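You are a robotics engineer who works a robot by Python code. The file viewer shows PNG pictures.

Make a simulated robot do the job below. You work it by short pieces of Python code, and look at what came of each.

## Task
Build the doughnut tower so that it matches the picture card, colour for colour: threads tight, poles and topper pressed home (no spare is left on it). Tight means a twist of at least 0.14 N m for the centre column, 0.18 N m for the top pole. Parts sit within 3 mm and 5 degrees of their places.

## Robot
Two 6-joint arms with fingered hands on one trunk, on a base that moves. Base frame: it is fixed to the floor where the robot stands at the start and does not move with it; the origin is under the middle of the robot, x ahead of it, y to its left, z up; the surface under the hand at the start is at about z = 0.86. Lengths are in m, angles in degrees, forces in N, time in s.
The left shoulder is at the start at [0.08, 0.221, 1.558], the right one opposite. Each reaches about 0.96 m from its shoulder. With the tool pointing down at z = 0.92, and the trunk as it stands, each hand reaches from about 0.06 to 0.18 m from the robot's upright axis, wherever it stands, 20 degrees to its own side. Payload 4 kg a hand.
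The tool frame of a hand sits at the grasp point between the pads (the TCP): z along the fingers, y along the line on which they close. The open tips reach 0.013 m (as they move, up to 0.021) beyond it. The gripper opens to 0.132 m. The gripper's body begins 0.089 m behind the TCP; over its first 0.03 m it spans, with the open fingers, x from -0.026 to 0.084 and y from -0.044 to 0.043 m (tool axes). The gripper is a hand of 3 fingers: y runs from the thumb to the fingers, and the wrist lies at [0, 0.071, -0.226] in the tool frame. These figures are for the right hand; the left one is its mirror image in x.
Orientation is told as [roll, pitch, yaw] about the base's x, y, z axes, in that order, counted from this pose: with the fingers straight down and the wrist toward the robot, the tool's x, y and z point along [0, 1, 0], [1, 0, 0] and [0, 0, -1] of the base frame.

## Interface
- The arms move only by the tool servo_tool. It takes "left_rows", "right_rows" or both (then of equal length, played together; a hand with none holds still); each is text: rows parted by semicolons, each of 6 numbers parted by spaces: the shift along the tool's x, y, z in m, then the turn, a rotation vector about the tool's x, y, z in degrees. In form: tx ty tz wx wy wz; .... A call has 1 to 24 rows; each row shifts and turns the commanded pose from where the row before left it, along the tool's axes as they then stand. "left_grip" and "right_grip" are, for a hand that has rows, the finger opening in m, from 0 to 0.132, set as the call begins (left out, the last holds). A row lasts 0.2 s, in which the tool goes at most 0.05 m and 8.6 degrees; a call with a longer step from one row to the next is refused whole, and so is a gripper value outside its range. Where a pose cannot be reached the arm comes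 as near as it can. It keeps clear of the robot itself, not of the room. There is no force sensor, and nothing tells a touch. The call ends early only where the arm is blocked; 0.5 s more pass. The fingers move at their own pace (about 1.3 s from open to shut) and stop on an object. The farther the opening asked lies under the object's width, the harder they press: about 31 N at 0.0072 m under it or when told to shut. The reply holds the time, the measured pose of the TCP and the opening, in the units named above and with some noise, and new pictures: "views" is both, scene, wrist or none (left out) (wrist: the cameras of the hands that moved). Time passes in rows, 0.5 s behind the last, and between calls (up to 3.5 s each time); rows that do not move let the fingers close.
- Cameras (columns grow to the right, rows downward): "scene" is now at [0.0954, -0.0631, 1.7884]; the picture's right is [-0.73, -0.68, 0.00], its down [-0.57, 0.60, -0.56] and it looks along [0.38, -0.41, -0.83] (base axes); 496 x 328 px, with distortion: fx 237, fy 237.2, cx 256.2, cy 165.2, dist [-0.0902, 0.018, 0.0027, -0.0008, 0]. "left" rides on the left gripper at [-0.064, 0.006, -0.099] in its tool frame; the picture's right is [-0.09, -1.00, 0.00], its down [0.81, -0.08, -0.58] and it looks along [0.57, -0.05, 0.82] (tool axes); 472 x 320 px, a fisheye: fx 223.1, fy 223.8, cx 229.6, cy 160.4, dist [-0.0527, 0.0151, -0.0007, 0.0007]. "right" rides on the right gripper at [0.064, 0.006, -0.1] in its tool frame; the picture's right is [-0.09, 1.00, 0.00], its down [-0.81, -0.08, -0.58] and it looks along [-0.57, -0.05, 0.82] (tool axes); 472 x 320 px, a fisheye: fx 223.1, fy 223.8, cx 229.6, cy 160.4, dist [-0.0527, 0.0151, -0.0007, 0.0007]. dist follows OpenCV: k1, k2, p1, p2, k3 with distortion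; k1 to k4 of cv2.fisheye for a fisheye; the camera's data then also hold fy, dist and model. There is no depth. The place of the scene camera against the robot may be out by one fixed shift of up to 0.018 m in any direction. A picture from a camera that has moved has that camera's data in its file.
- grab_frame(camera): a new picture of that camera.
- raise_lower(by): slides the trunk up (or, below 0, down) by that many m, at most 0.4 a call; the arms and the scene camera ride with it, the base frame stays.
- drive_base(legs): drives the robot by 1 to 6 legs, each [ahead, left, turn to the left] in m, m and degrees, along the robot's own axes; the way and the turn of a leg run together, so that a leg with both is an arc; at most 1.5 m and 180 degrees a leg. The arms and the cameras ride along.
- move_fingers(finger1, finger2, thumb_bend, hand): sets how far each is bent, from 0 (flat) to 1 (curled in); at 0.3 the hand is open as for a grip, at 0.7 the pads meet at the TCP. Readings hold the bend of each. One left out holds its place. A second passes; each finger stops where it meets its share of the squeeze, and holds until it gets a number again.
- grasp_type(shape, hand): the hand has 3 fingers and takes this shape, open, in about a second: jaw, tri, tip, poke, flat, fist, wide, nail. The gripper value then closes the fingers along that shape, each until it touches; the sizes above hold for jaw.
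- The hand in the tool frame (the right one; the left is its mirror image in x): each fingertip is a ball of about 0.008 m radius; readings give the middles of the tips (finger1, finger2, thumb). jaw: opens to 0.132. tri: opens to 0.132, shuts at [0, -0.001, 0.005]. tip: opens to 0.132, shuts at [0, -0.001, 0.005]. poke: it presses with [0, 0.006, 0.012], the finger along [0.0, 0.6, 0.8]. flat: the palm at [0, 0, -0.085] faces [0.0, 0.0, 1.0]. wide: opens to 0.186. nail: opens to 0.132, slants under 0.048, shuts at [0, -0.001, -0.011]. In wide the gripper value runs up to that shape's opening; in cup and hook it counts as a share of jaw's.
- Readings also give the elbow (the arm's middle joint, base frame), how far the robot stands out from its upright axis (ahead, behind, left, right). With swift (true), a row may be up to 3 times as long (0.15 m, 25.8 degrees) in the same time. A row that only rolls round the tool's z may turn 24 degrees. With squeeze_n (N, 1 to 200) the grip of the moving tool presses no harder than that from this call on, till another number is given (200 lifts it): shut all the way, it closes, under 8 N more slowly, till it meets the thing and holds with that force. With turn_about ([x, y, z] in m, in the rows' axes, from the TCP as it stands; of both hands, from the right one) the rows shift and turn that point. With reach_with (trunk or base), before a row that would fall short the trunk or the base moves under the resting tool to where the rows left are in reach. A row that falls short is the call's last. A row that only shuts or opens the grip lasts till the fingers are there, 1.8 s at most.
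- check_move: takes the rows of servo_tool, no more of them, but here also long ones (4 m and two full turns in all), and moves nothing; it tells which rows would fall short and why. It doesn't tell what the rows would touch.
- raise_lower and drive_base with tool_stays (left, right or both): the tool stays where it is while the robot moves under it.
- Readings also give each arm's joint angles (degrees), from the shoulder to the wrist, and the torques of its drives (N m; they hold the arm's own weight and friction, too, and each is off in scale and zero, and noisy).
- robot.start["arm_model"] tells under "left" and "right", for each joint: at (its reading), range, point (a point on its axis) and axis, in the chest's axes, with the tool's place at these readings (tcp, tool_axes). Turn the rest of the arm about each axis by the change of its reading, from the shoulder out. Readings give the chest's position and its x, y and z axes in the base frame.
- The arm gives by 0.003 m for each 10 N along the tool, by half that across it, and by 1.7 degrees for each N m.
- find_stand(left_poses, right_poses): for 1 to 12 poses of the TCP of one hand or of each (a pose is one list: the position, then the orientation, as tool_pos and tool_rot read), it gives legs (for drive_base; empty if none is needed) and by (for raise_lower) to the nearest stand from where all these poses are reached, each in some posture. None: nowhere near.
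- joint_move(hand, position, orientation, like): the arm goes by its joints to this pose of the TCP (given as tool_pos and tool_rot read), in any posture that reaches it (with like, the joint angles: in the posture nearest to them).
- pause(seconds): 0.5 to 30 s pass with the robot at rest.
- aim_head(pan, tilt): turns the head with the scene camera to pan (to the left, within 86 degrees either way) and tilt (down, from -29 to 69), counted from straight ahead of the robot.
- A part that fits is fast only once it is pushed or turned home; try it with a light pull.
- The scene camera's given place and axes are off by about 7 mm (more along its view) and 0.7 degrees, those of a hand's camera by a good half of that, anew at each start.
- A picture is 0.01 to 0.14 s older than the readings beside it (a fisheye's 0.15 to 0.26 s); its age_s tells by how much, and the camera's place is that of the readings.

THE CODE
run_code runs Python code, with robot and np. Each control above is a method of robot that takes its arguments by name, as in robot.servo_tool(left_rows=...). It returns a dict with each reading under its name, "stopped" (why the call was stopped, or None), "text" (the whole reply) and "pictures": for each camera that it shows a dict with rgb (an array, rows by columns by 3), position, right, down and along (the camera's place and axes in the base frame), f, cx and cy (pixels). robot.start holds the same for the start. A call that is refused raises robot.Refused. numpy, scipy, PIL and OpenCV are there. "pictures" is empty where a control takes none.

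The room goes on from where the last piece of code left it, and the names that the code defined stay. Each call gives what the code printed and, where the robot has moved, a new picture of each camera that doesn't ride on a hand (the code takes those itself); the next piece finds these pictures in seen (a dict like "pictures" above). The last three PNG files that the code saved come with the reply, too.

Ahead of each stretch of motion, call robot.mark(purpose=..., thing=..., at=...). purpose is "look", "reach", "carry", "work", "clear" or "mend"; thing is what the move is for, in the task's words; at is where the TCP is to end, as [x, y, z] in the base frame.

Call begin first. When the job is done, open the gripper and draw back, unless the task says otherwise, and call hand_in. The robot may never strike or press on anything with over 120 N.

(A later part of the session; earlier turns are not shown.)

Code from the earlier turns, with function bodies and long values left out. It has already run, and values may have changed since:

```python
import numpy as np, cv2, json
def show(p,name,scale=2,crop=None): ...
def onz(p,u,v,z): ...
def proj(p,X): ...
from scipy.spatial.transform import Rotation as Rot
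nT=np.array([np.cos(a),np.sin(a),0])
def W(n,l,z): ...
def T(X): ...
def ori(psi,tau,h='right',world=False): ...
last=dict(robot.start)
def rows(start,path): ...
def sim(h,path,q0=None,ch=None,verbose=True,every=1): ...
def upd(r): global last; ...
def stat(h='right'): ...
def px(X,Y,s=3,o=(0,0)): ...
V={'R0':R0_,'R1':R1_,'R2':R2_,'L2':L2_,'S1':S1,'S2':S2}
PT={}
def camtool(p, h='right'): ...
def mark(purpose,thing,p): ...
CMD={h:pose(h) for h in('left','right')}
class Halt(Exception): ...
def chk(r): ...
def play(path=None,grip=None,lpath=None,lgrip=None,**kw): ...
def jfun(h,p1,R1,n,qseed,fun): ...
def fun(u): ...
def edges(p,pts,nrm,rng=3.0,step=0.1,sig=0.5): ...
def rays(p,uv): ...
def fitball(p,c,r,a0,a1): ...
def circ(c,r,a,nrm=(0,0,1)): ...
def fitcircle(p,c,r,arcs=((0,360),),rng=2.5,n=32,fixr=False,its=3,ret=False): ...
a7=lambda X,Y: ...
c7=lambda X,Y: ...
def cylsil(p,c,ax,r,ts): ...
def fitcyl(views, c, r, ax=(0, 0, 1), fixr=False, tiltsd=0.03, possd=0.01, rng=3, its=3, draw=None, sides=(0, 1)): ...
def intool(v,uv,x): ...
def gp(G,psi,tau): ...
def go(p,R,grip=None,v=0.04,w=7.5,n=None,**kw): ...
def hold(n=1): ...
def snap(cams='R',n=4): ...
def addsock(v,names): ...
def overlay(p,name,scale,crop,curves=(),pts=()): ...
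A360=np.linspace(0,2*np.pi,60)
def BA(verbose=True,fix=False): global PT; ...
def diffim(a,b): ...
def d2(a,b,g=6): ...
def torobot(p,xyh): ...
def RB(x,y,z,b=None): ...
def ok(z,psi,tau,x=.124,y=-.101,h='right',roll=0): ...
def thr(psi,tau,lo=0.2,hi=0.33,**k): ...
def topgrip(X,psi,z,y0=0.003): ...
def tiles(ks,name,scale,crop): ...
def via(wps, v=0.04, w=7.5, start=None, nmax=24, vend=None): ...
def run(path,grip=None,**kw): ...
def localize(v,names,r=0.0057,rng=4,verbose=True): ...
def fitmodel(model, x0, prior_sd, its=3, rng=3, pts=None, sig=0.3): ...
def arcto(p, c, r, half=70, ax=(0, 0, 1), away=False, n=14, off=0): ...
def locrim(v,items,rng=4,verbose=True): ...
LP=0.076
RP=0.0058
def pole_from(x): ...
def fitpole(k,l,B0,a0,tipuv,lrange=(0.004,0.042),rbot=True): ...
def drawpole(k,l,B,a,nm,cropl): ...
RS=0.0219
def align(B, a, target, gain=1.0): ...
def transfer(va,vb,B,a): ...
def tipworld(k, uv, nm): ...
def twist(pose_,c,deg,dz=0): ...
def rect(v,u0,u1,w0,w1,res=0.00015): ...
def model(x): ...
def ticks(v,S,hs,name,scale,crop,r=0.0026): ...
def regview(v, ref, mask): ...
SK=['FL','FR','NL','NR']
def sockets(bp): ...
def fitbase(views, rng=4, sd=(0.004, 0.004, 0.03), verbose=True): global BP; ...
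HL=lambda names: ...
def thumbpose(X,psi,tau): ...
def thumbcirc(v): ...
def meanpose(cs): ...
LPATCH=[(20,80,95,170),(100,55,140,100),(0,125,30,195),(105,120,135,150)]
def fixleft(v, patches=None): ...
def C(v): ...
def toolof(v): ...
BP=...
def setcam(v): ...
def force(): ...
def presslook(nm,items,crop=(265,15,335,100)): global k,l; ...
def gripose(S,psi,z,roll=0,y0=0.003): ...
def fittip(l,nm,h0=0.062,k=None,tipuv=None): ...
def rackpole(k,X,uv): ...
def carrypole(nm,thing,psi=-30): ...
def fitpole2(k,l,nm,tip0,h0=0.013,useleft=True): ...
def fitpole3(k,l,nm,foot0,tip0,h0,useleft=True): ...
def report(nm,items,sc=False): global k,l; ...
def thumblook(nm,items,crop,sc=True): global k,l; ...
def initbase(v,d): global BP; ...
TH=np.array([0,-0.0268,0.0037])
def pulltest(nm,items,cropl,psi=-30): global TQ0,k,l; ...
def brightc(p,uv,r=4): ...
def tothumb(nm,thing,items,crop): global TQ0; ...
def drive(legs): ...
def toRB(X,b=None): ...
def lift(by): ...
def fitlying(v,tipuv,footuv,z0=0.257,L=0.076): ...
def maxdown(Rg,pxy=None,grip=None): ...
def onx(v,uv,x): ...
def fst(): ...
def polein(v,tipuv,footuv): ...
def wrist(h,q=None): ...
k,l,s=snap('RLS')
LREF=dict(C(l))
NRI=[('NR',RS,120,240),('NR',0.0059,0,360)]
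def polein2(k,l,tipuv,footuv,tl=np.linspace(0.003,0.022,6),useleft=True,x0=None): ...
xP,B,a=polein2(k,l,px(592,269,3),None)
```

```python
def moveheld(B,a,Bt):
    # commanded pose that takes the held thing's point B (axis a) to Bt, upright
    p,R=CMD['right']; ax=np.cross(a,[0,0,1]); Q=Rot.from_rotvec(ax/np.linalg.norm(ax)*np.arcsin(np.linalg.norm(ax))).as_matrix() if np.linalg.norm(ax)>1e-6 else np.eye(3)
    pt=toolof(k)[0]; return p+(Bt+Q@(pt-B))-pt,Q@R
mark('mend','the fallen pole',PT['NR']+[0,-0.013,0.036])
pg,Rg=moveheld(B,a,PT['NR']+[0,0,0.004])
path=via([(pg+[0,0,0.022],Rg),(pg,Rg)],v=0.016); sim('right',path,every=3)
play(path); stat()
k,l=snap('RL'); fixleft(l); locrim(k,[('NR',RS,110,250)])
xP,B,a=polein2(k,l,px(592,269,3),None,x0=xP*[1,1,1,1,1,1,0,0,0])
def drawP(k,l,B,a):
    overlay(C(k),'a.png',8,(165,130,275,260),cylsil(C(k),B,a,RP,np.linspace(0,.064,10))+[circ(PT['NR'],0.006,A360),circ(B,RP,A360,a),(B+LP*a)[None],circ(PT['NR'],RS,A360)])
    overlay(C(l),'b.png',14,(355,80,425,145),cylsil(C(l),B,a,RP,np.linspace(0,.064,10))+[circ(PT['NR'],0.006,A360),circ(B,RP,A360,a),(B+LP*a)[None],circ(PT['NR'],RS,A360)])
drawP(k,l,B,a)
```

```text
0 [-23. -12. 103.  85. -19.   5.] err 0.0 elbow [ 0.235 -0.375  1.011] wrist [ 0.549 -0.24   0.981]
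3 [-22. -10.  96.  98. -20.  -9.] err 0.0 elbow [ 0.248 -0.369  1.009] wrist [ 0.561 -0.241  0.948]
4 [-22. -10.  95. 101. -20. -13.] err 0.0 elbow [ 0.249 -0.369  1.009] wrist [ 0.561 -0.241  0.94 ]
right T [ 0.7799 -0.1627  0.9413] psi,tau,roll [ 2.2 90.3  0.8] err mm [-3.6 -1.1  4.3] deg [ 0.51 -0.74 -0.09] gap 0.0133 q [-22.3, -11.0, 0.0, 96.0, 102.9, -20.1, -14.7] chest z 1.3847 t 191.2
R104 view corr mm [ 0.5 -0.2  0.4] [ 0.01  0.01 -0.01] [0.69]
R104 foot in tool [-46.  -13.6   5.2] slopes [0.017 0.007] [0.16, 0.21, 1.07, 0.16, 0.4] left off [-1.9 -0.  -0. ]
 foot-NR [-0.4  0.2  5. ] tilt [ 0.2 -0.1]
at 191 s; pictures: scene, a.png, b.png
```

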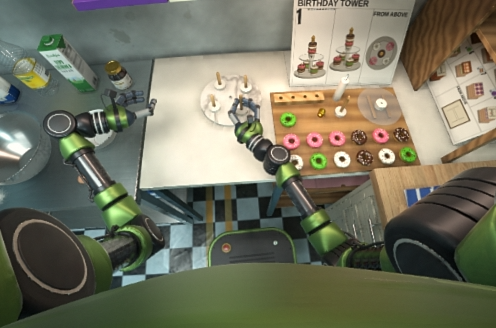

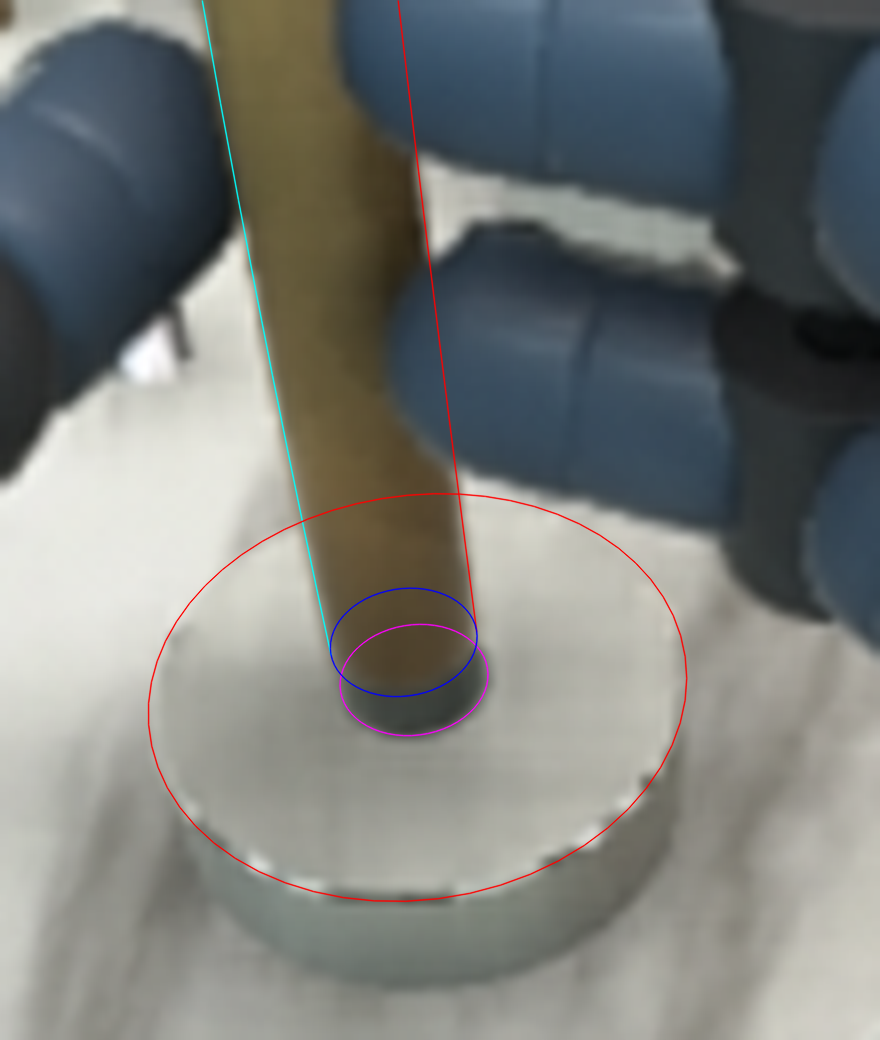

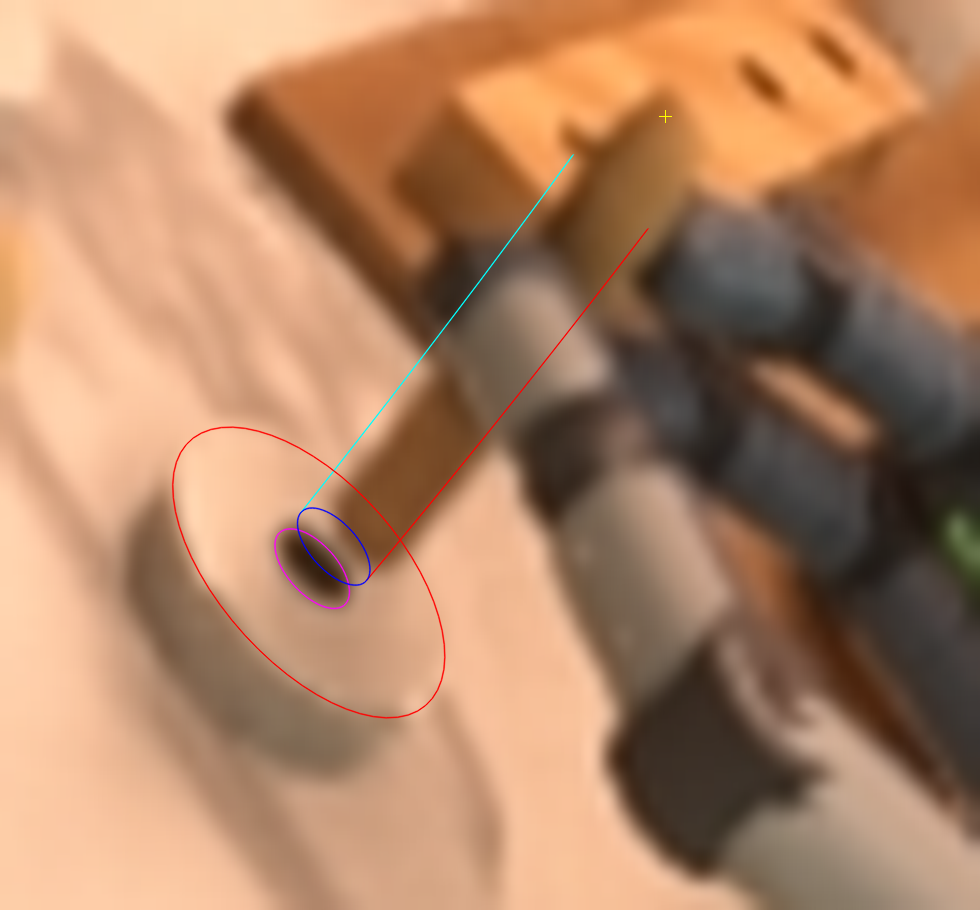

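```python
def reloff(k,l,B,a,nm='NR',hl=np.linspace(0.002,0.016,8),hole=True):
    # foot offset from the hole, by bearings in both views (each relative to the hole in the same picture)
    cr,cl=C(k),C(l); S=PT[nm]
    uR=proj(cr,B)[0]-proj(cr,S)[0]
    dS=np.zeros(2)
    if hole:
        c_,r_,sd=fitcircle(cl,S,0.005,arcs=((0,190),),rng=2); print('left hole',(T(c_-S)*1000).round(1),round(r_,4),round(sd,2))
    model=lambda x:[(cl,X) for X in cylsil(cl,B+nT*x[0],a,0.0059+x[1],hl)]
    x,res,E=fitmodel(model,[-0.001,0],[.004,.0006],rng=3); Bl=B+nT*x[0]; print('left shift',(x*1000).round(2),res)
    nl=np.cross(a,Bl-cl['position']); nl/=np.linalg.norm(nl)
    d=B-cr['position']; d/=np.linalg.norm(d)
    t=nl@(Bl-B)/(nl@d); B2=B+t*d
    print('foot-hole',(T(B2-S)*1000).round(1)); return B2
B2=reloff(k,l,B,a)
show(V[l],'b.png',20,(362,100,400,138))
```

```text
left hole [ 0.4 -0.5  0. ] 0.0053 0.03
left shift [-2.08 -0.46] [0.24, 0.44]
foot-hole [-2.4 -0.2  7.2]
at 191 s; pictures: b.png
```

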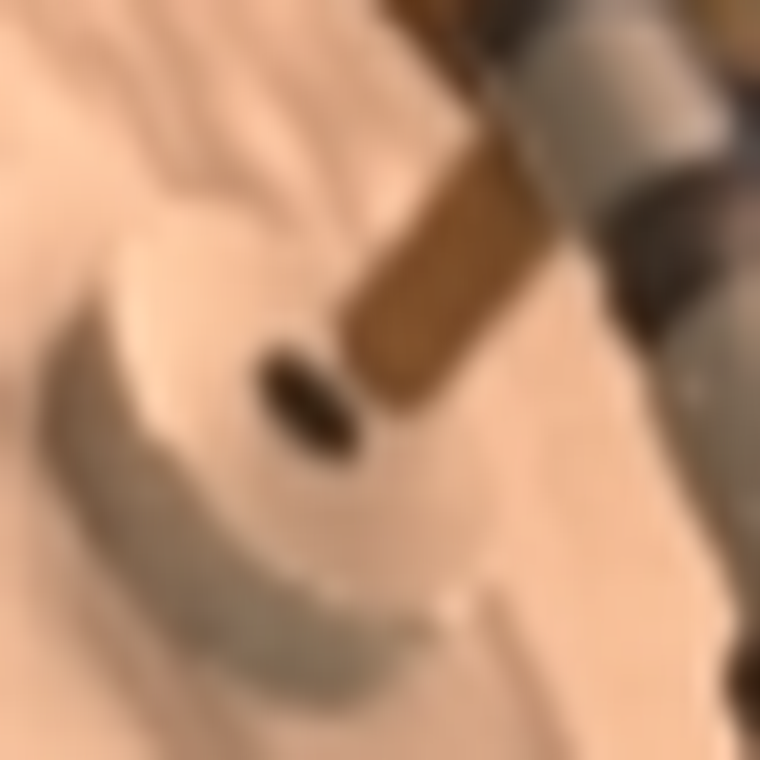

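```python
p,R=CMD['right']; go(p+W(0.0027,0.0002,-0.0052),R,n=2); stat()
k,l=snap('RL'); fixleft(l); locrim(k,[('NR',RS,110,250)])
xP,B,a=polein2(k,l,px(592,269,3),None,x0=xP*[1,1,1,1,1,1,0,0,0])
B2=reloff(k,l,B,a,hole=False)
show(V[k],'a.png',14,(185,185,250,245)); show(V[l],'b.png',20,(362,100,400,138))
```

```text
right T [ 0.7831 -0.1616  0.9359] psi,tau,roll [ 2.2 90.2  0.8] err mm [-3.1 -0.2  4.1] deg [ 0.51 -0.64 -0.09] gap 0.0133 q [-22.2, -10.5, 0.0, 94.7, 104.9, -20.3, -16.8] chest z 1.3847 t 192.0
R105 view corr mm [-0.5 -0.9  1.5] [0.   0.01 0.  ] [0.52]
R105 foot in tool [-45.2 -12.8   1.6] slopes [0.014 0.012] [0.32, 0.15, 0.15, 0.16, 0.15] left off [ 2. -0. -0.]
 foot-NR [-2.  -0.2  2.1] tilt [0.4 0.1]
left shift [ 2.1  -0.29] [0.06, 0.08]
foot-hole [ 0.   0.2 -0.2]
at 192 s; pictures: scene, a.png, b.png
```

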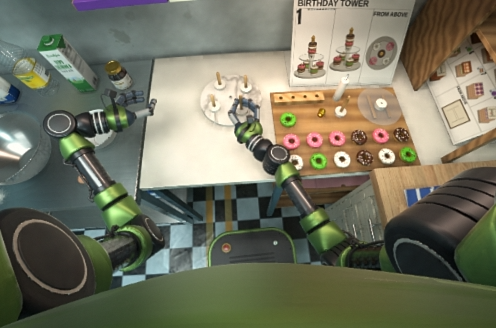

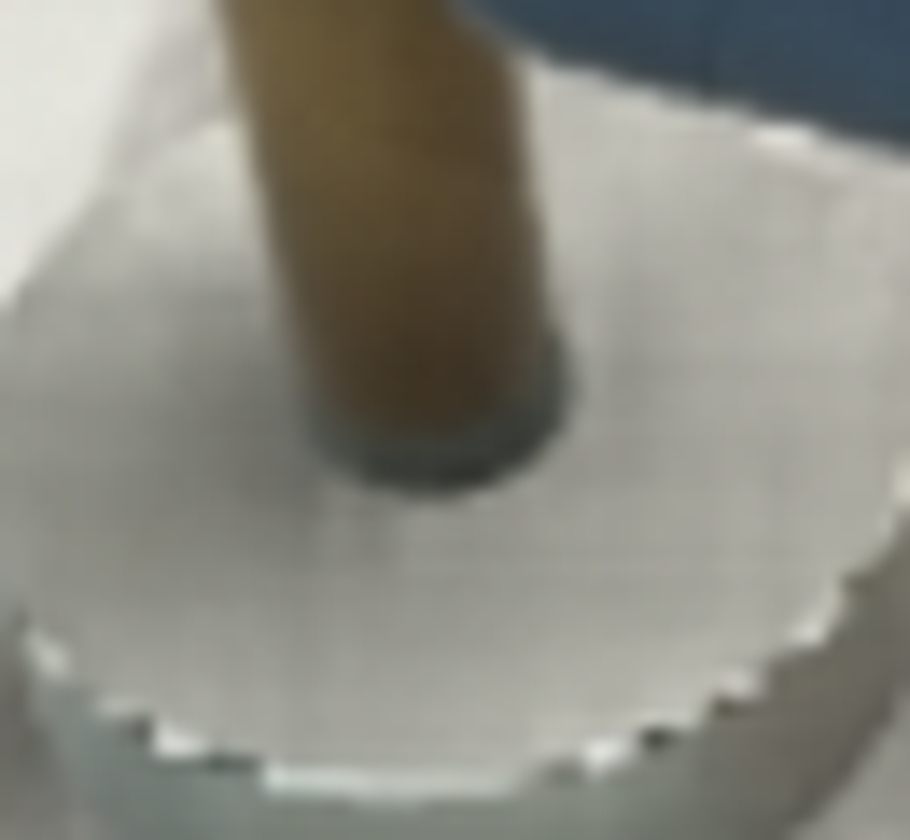

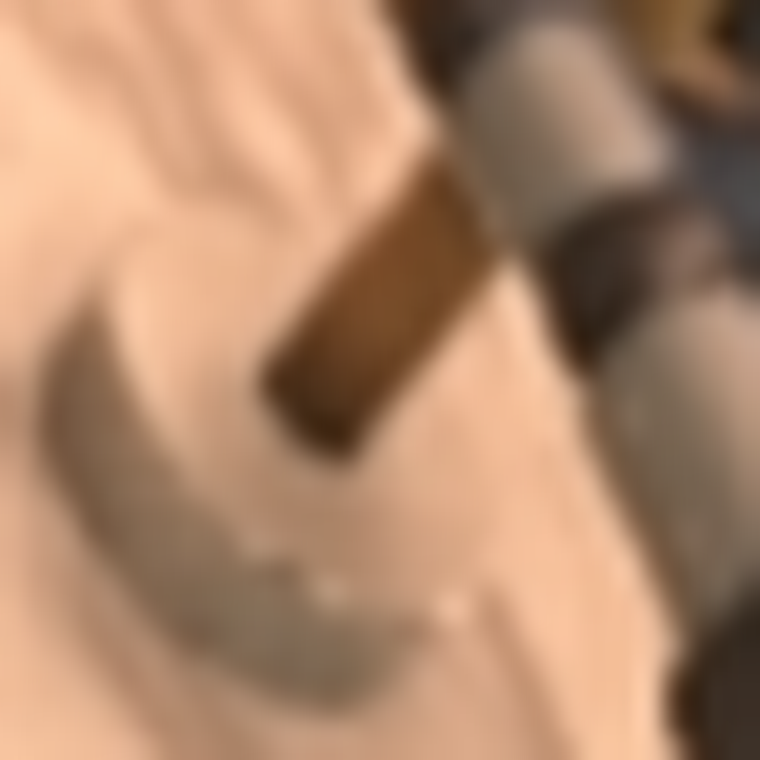

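```python
p,R=CMD['right']; pg=p+W(0,-0.0005,0)
play([(pg+[0,0,z],R) for z in(-0.001,-0.0025,-0.0045,-0.0065)]); stat(); fst()
k0=k; k,l=snap('RL'); fixleft(l)
tiles([k0,k],'a.png',7,(165,80,275,250)); show(V[l],'b.png',14,(355,80,425,145))
```

```text
right T [ 0.7845 -0.163   0.9306] psi,tau,roll [ 2.2 90.2  0.8] err mm [-1.7 -1.1  5.3] deg [ 0.51 -0.64 -0.09] gap 0.0133 q [-22.0, -10.2, 0.0, 93.4, 107.4, -20.8, -19.5] chest z 1.3847 t 193.3
tips [[0.0125, -0.0022, -0.0017], [-0.0125, -0.0023, -0.0022], [0.0005, -0.0262, 0.0064]] bend [0.76, 0.76, 0.61] z world [943.1 918.1 930.8] tcp 0.9306 tq [-0.18, 6.42, -0.59, 6.86, 0.39, -0.43, -0.12]
at 193 s; pictures: scene, a.png, b.png
```

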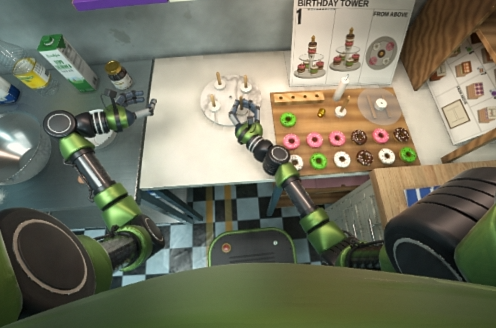

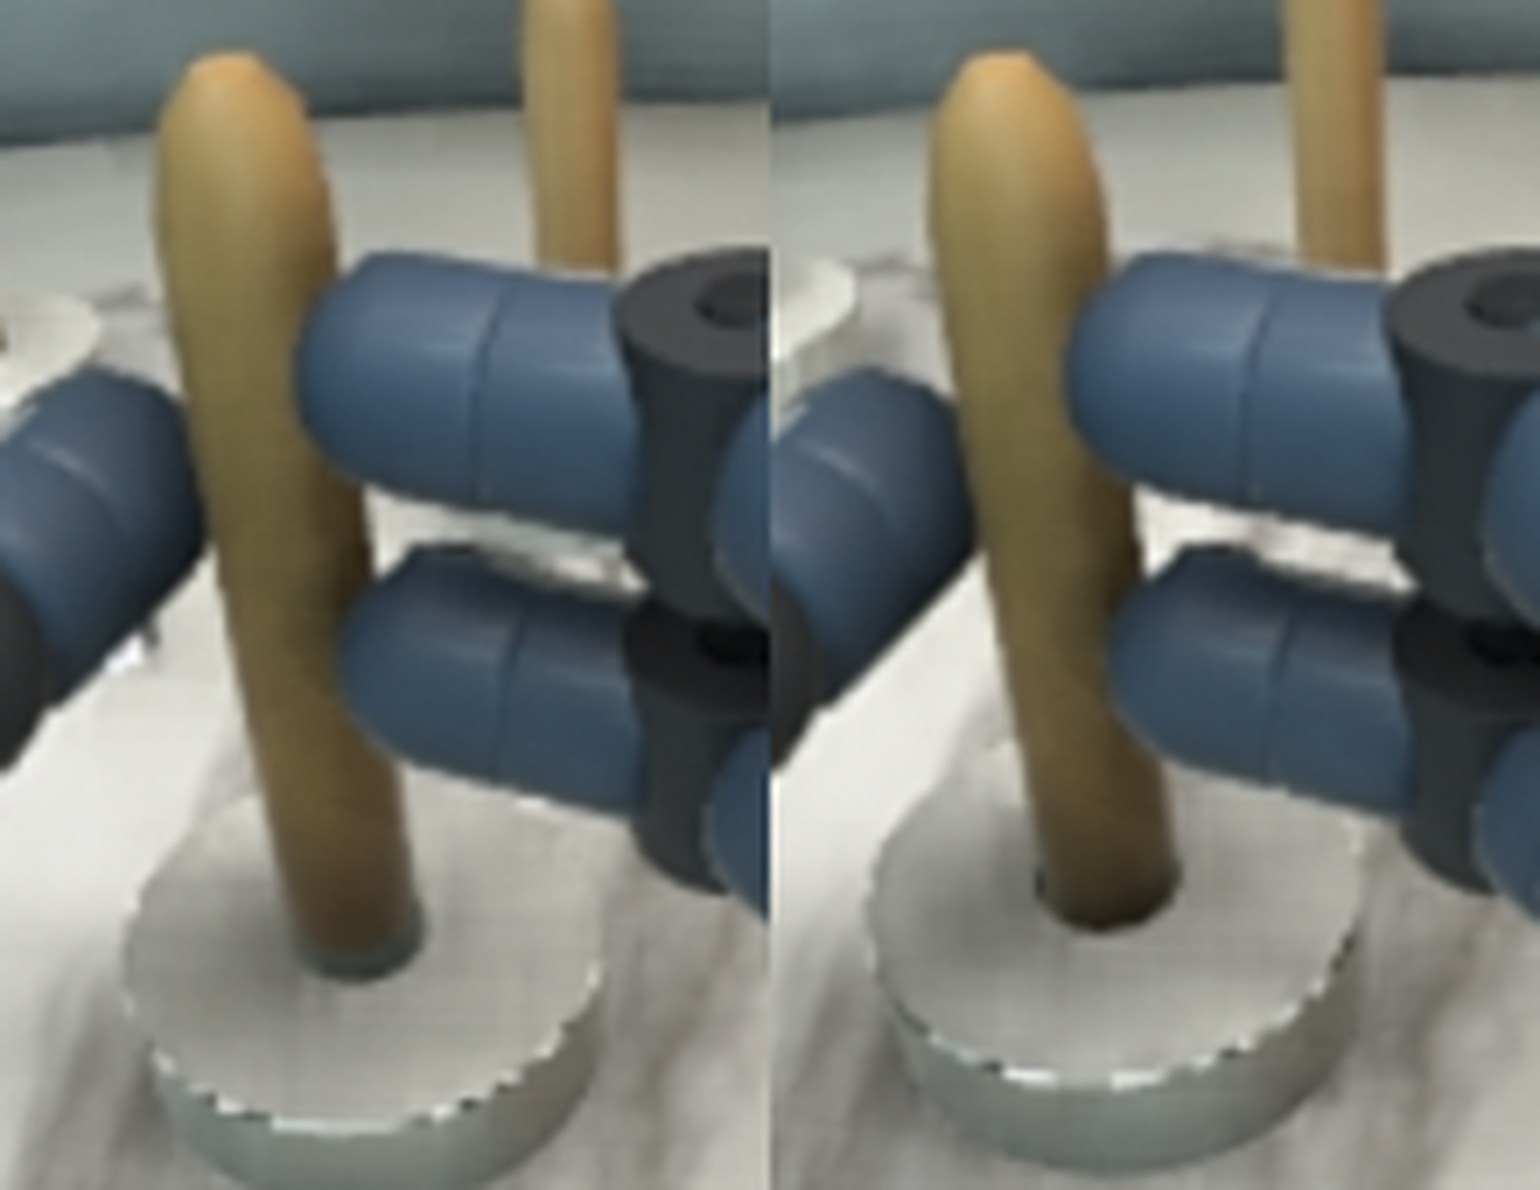

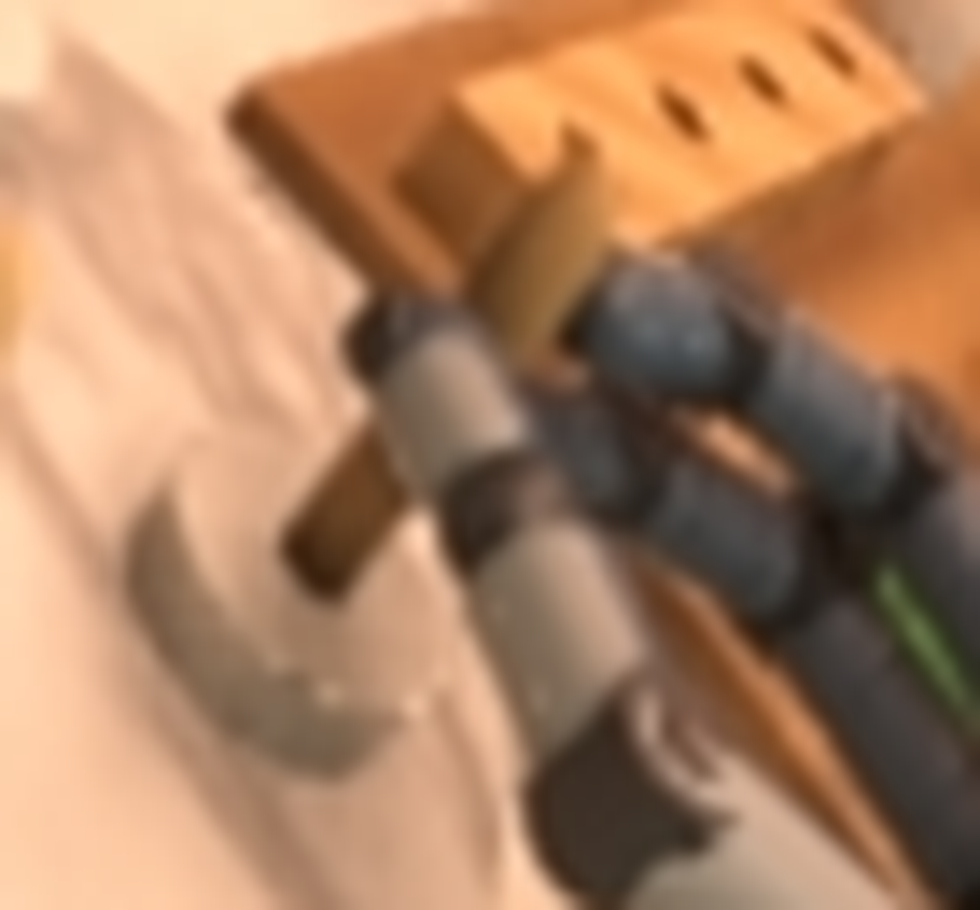

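```python
p,R=CMD['right']
play([(p+[0,0,z],R) for z in(-0.002,-0.005,-0.008)]); stat(); fst()
k0=k; k,l=snap('RL'); fixleft(l)
tiles([k0,k],'a.png',7,(165,80,275,250)); show(V[l],'b.png',14,(355,80,425,145))
print(TH)
```

```text
right T [ 0.7855 -0.1622  0.922 ] psi,tau,roll [ 2.2 90.2  0.8] err mm [-0.7 -0.3  4.7] deg [ 0.51 -0.64 -0.09] gap 0.0133 q [-22.0, -9.9, 0.0, 91.8, 110.5, -21.3, -22.8] chest z 1.3847 t 194.3
tips [[0.0125, -0.0022, -0.0017], [-0.0125, -0.0023, -0.0022], [0.0005, -0.0262, 0.0064]] bend [0.76, 0.76, 0.61] z world [934.5 909.5 922.2] tcp 0.922 tq [0.25, 6.58, -0.48, 6.26, 0.41, -0.4, 0.01]
[ 0.     -0.0268  0.0037]
at 194 s; pictures: scene, a.png, b.png
```

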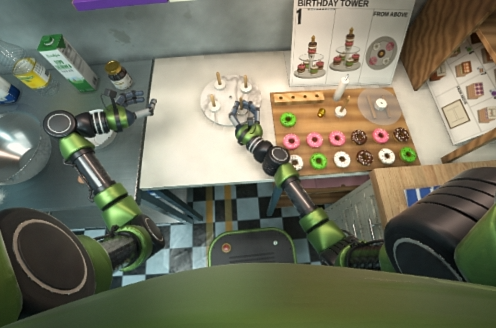

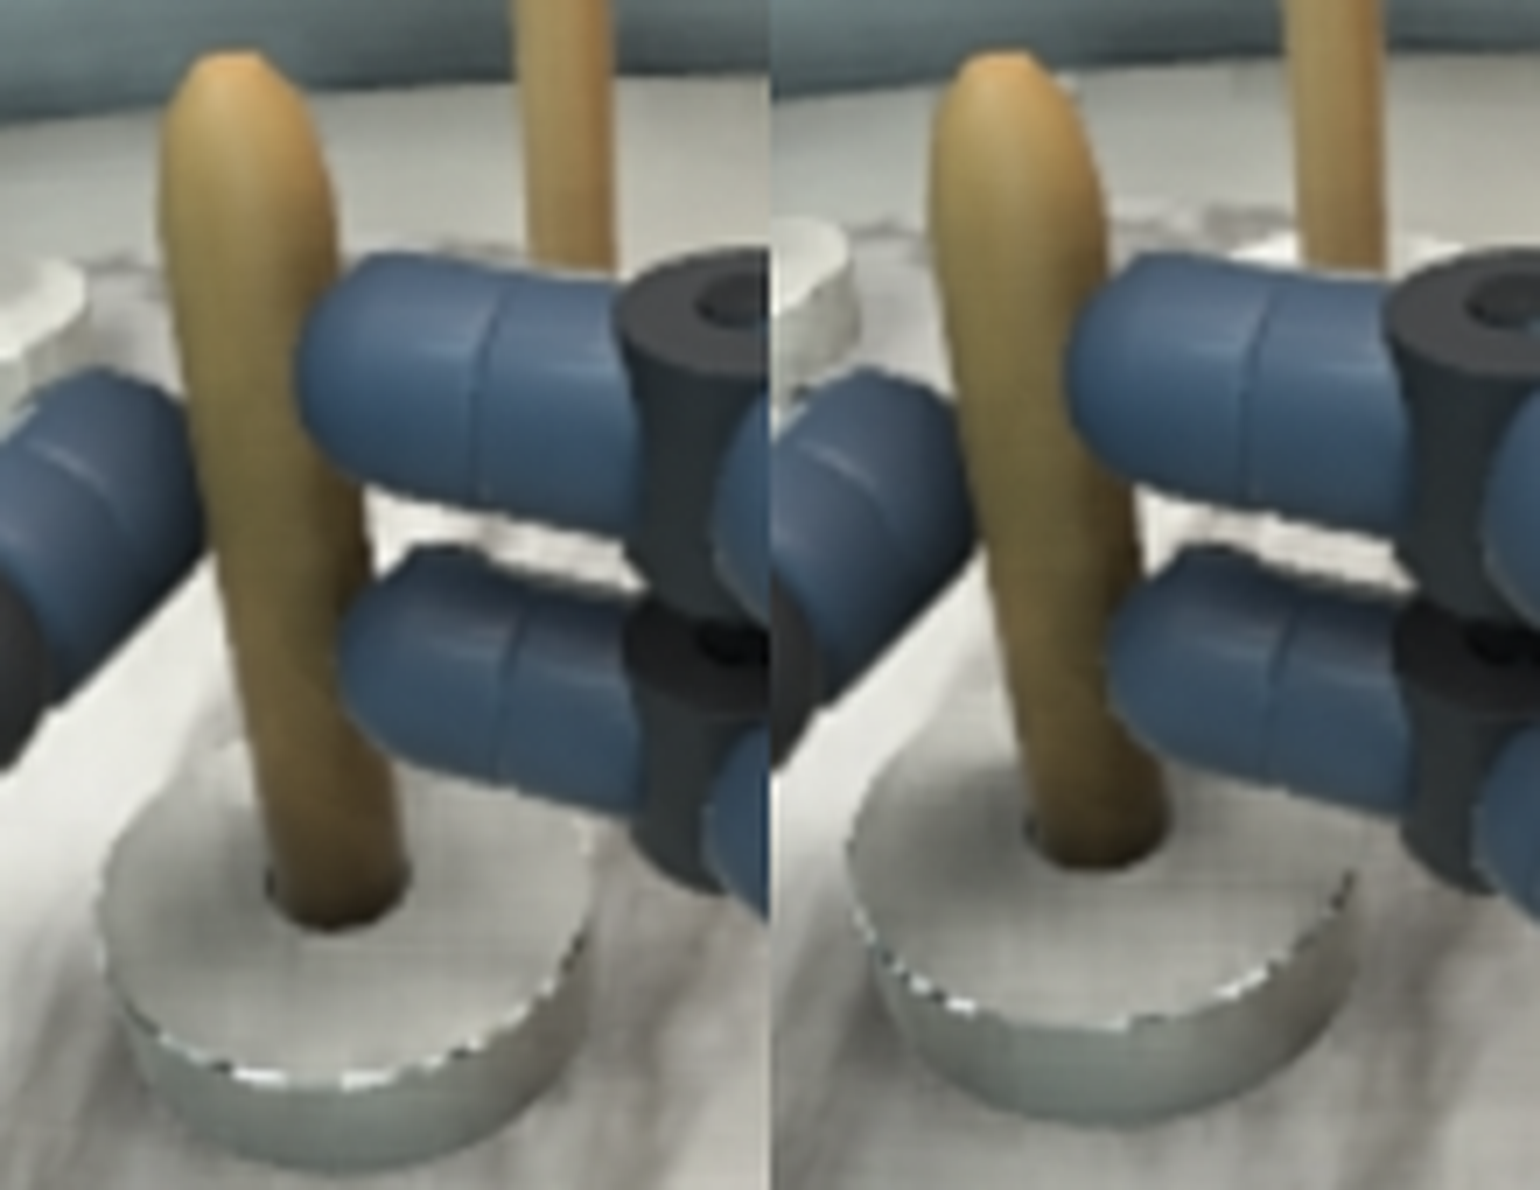

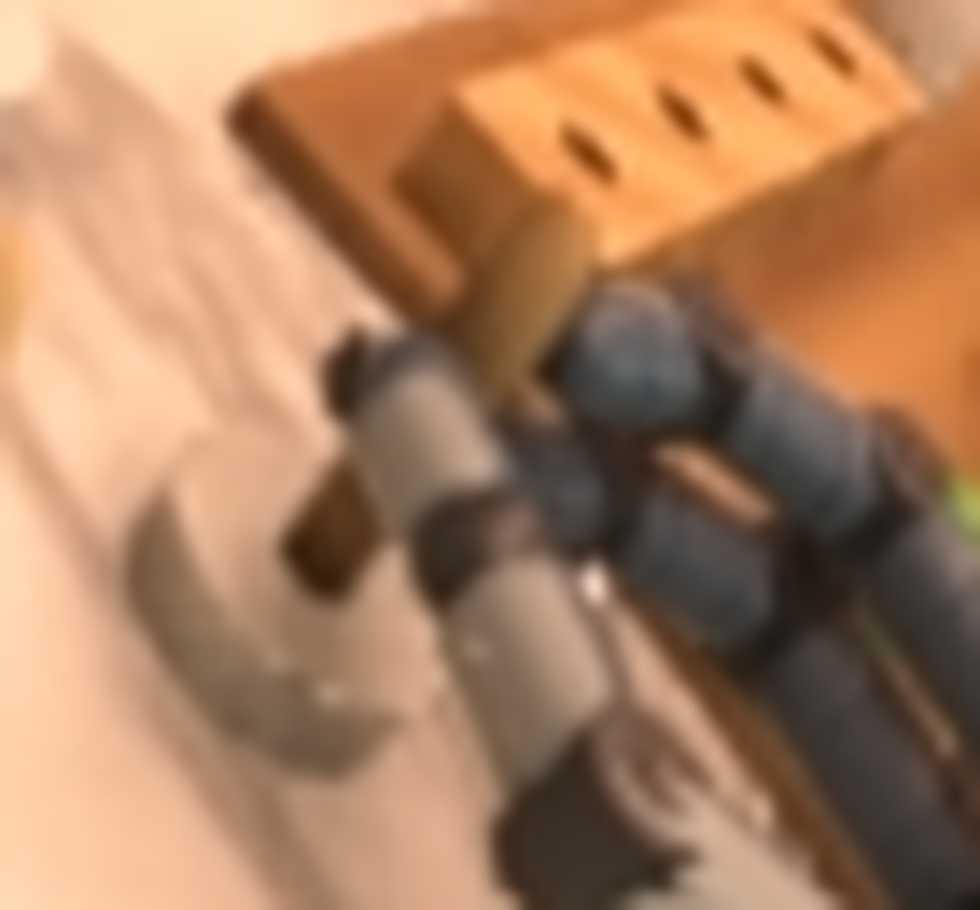

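```python
p,R=CMD['right']
pt,Rt=thumbpose(PT['NR']+[0,0,0.080],-30,8)
mark('clear','pole',p+[0,0,0.05])
r=upd(robot.grasp_type(shape='jaw',hand='right')); chk(r); print(last['right_fingertips'])
k,l=snap('RL'); fixleft(l); fittip(l,'NR',0.063); show(V[k],'a.png',2)
path=via([(p+W(-0.012,0,0.05),ori(4,78)),(p+W(-0.005,-0.008,0.078),ori(-2,45)),(pt+[0,0,0.012],ori(-24,14)),(pt,Rt)],v=0.03)
print(len(path)); sim('right',path,every=2); print(robot.check_move(right_rows=rows(CMD['right'],path))['text'][:200])
```

```text
[[0.0119, 0.0718, 0.0073], [-0.0118, 0.0707, 0.0063], [0.0002, -0.0746, 0.0049]]
L108 NR tip h 63.6 tilt [-2.  -0.5] [0.2, 0.89, 0.82]
15
0 [-22. -11.  97.  90. -21.   0.] err 0.0 elbow [ 0.246 -0.371  1.009] wrist [ 0.56  -0.244  0.95 ]
2 [-21. -11. 111.  48. -32.  53.] err 0.0 elbow [ 0.242 -0.371  1.01 ] wrist [ 0.563 -0.248  1.034]
4 [-20.  -6. 117.  32. -50.  78.] err 0.0 elbow [ 0.271 -0.36   1.008] wrist [ 0.583 -0.244  1.097]
6 [-19.   1. 119.  26. -66.  94.] err 0.0 elbow [ 0.315 -0.345  1.011] wrist [ 0.612 -0.237  1.146]
8 [-19.   7. 117.  23. -76. 107.] err 0.0 elbow [ 0.352 -0.331  1.017] wrist [ 0.639 -0.228  1.176]
10 [-19.  12. 114.  21. -84. 121.] err 0.0 elbow [ 0.383 -0.32   1.026] wrist [ 0.666 -0.219  1.195]
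12 [-19.  16. 109.  20. -88. 133.] err 0.0 elbow [ 0.407 -0.313  1.035] wrist [ 0.691 -0.216  1.203]
14 [-17.  18. 105.  21. -88. 141.] err 0.0 elbow [ 0.418 -0.313  1.04 ] wrist [ 0.71  -0.219  1.196]
every row is in reach
right fingertips at the last pose, as now bent (base frame): [[0.659, -0.423, 0.972], [0.642, -0.406, 0.969], [0.755, -0.309, 0.973]]
at 195 s; pictures: scene, a.png
```

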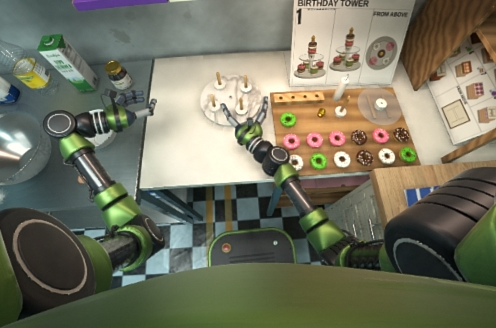

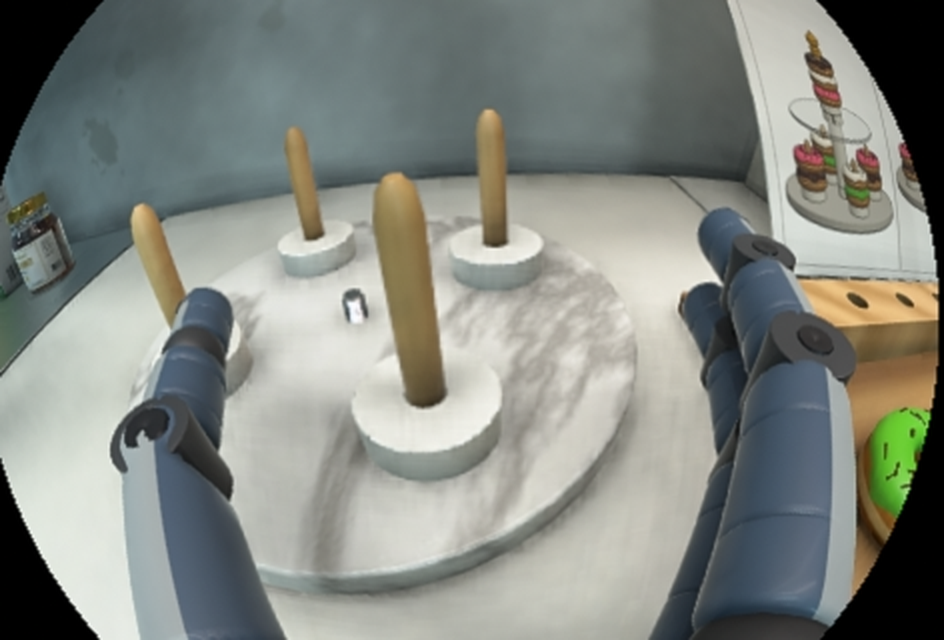

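```python
mark('work','pole',pt-[0,0,0.010])
play(path,0.036,squeeze_n=40); stat()
TQ0=np.array(last['right_joint torques'])
ITN=[('NR',RS,-100,40)]
k,l=snap('RL'); fixleft(l)
overlay(C(k),'a.png',3,(0,0,472,320),[circ(PT[n_],RS,A360) for n_ in SK])
overlay(C(l),'b.png',9,(330,50,440,150),[circ(PT['NR']+[0,0,h],0.0026,A360) for h in(0.056,0.063)]+[circ(PT['NR'],RS,A360)])
```

```text
right T [ 0.7704 -0.1751  0.9773] psi,tau,roll [-30.1   8.3  -0.3] err mm [-2.  -1.9  4.6] deg [ 0.11 -0.41 -0.1 ] gap 0.0359 q [-17.6, 17.0, 0.0, 107.7, 20.4, -88.4, 141.2] chest z 1.3852 t 199.0
at 199 s; pictures: scene, a.png, b.png
```

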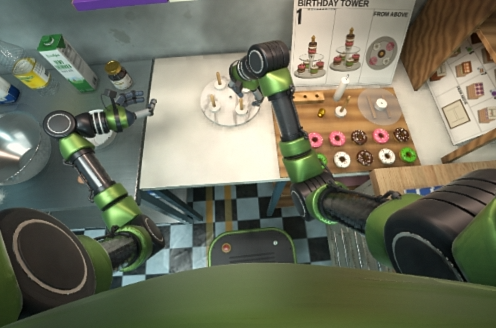

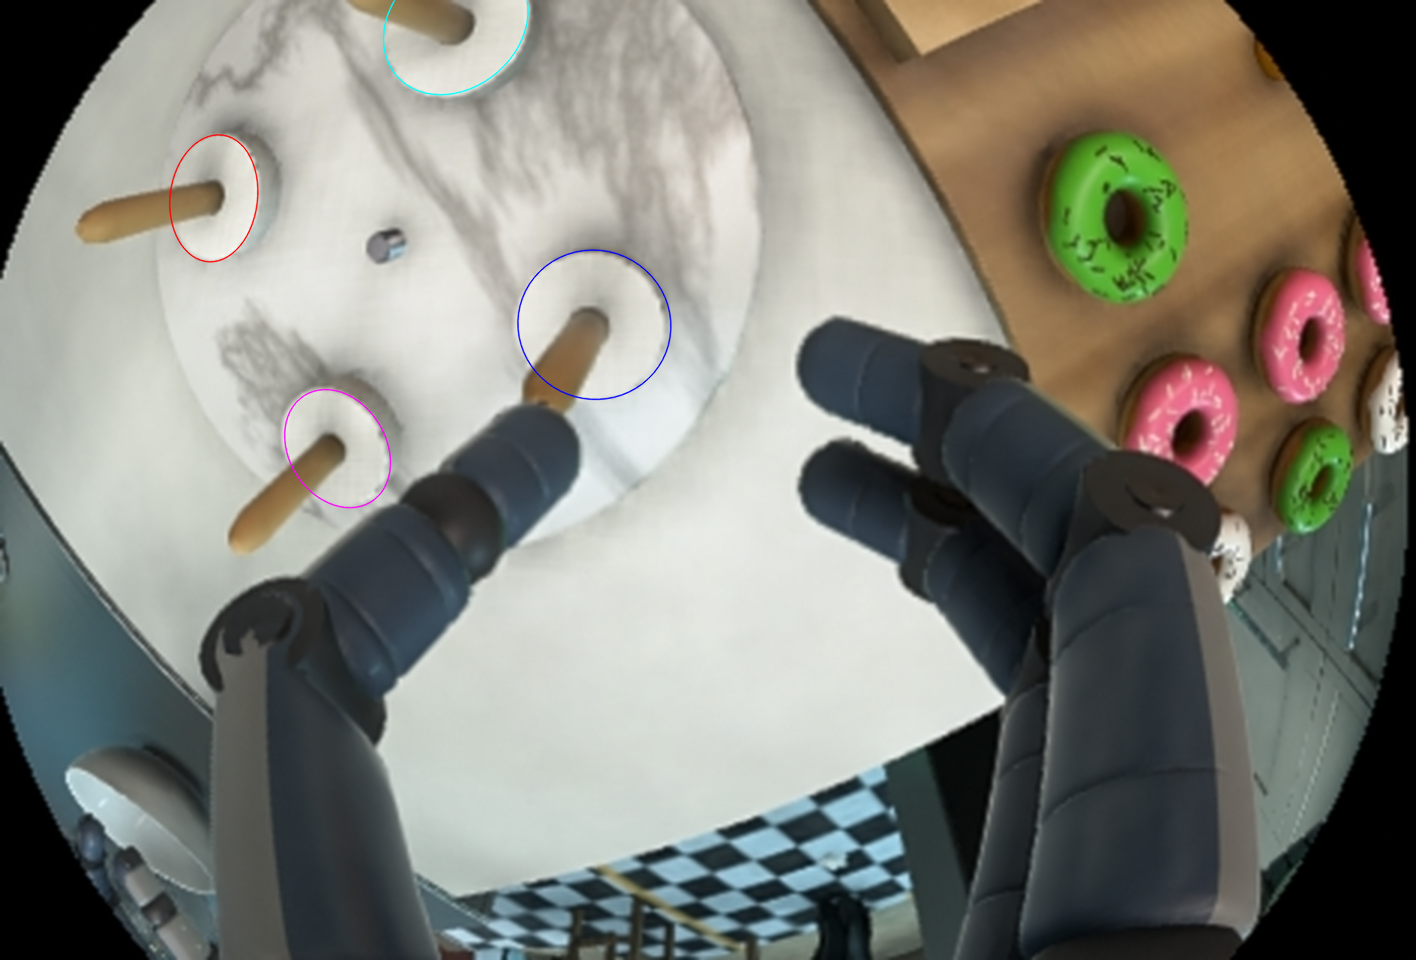

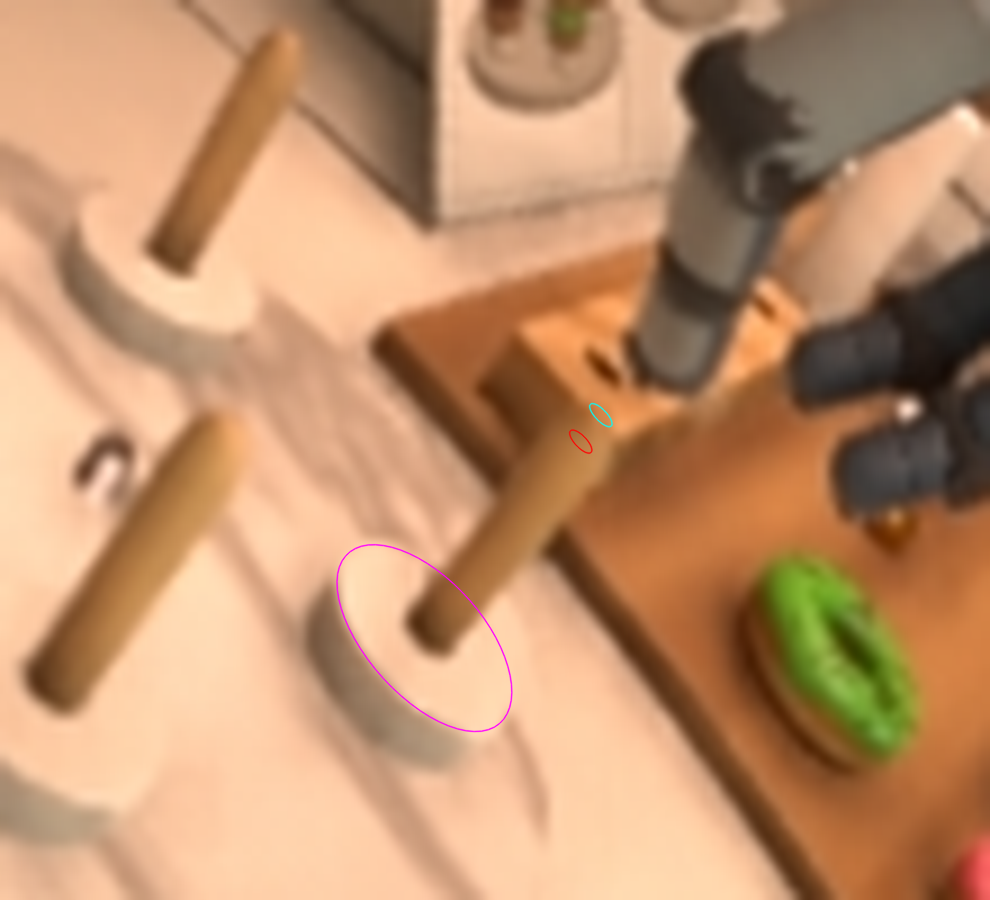

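```python
p,R=CMD['right']; CMD['right']=(p+W(-0.0023,-0.0009,0.004),Rot.from_rotvec(W(*np.radians([0.2,-0.45,0]))).as_matrix()@R)
ITN=[('NR',RS,-160,60),('FR',RS,130,230),('FL',RS,170,290),('NL',RS,-110,-10)]
d=thumblook('NR',ITN,(330,50,440,150))
pt_,Rt_=toolof(k); print(T(pt_-CMD['right'][0])*1000)
```

```text
R110 F [0. 0.] thumb [-0.0001 -0.0268  0.0042] thumb centre - socket [-2.9 -2.4 83.2]
[-0.4429 -1.6255 -0.2991]
at 199 s; pictures: a.png, b.png
```

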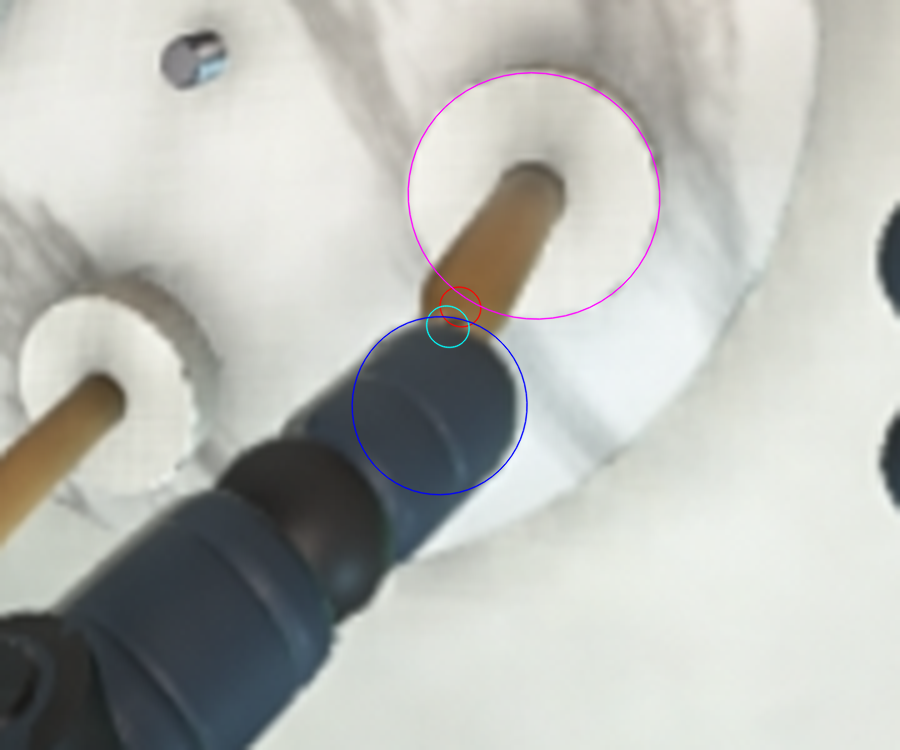

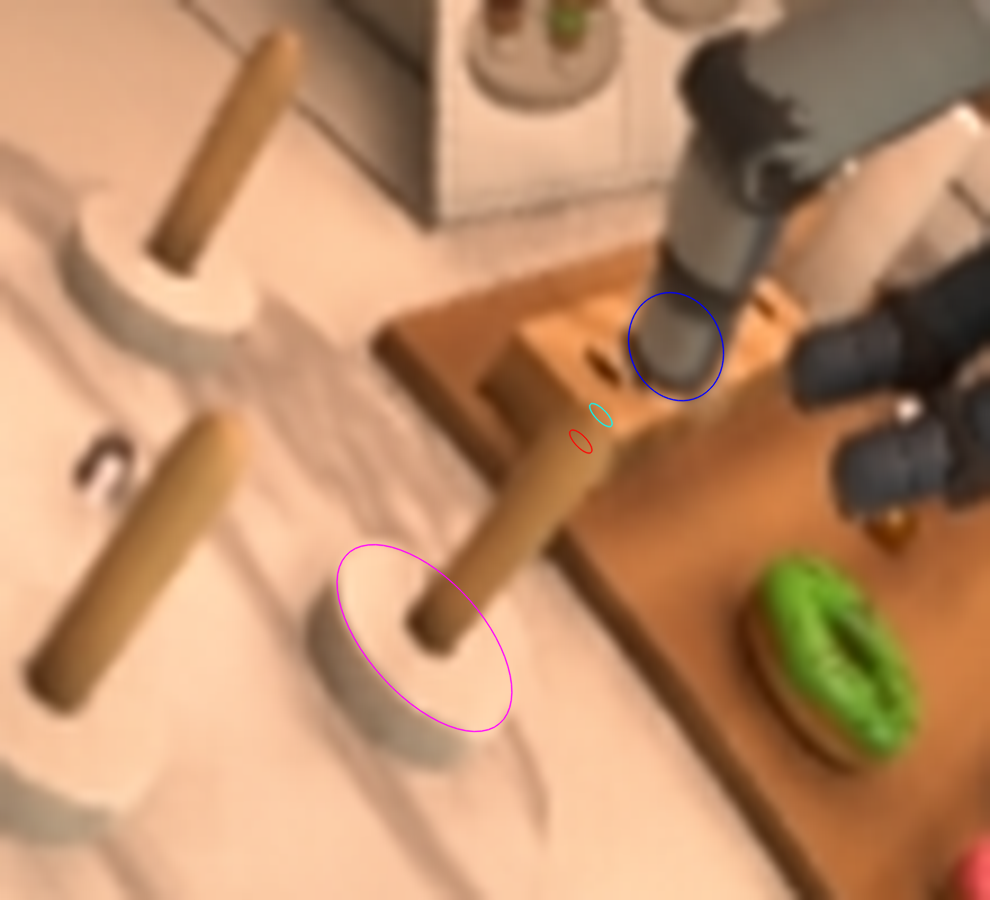

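```python
p,R=CMD['right']; pg=p-d*[1,1,0]*0.95; pg[2]=p[2]-(d[2]-0.0765)
play([((p+pg)/2+(pg-p)*[0.4,0.4,0],R)]+[(pg-[0,0,z],R) for z in(0,0.003,0.006,0.009)]); stat()
d=thumblook('NR',ITN,(330,50,440,150),sc=False)
```

```text
right T [ 0.7733 -0.1704  0.9638] psi,tau,roll [-30.    8.6  -0.6] err mm [0.5 1.4 2.8] deg [ 0.02 -0.37 -0.  ] gap 0.0363 q [-17.9, 16.4, 0.0, 106.1, 20.5, -85.9, 140.5] chest z 1.3846 t 200.3
R111 F [7.9 4.4] thumb [-0.0001 -0.0268  0.0042] thumb centre - socket [ 0.   1.  71.1]
at 200 s; pictures: scene, a.png, b.png
```

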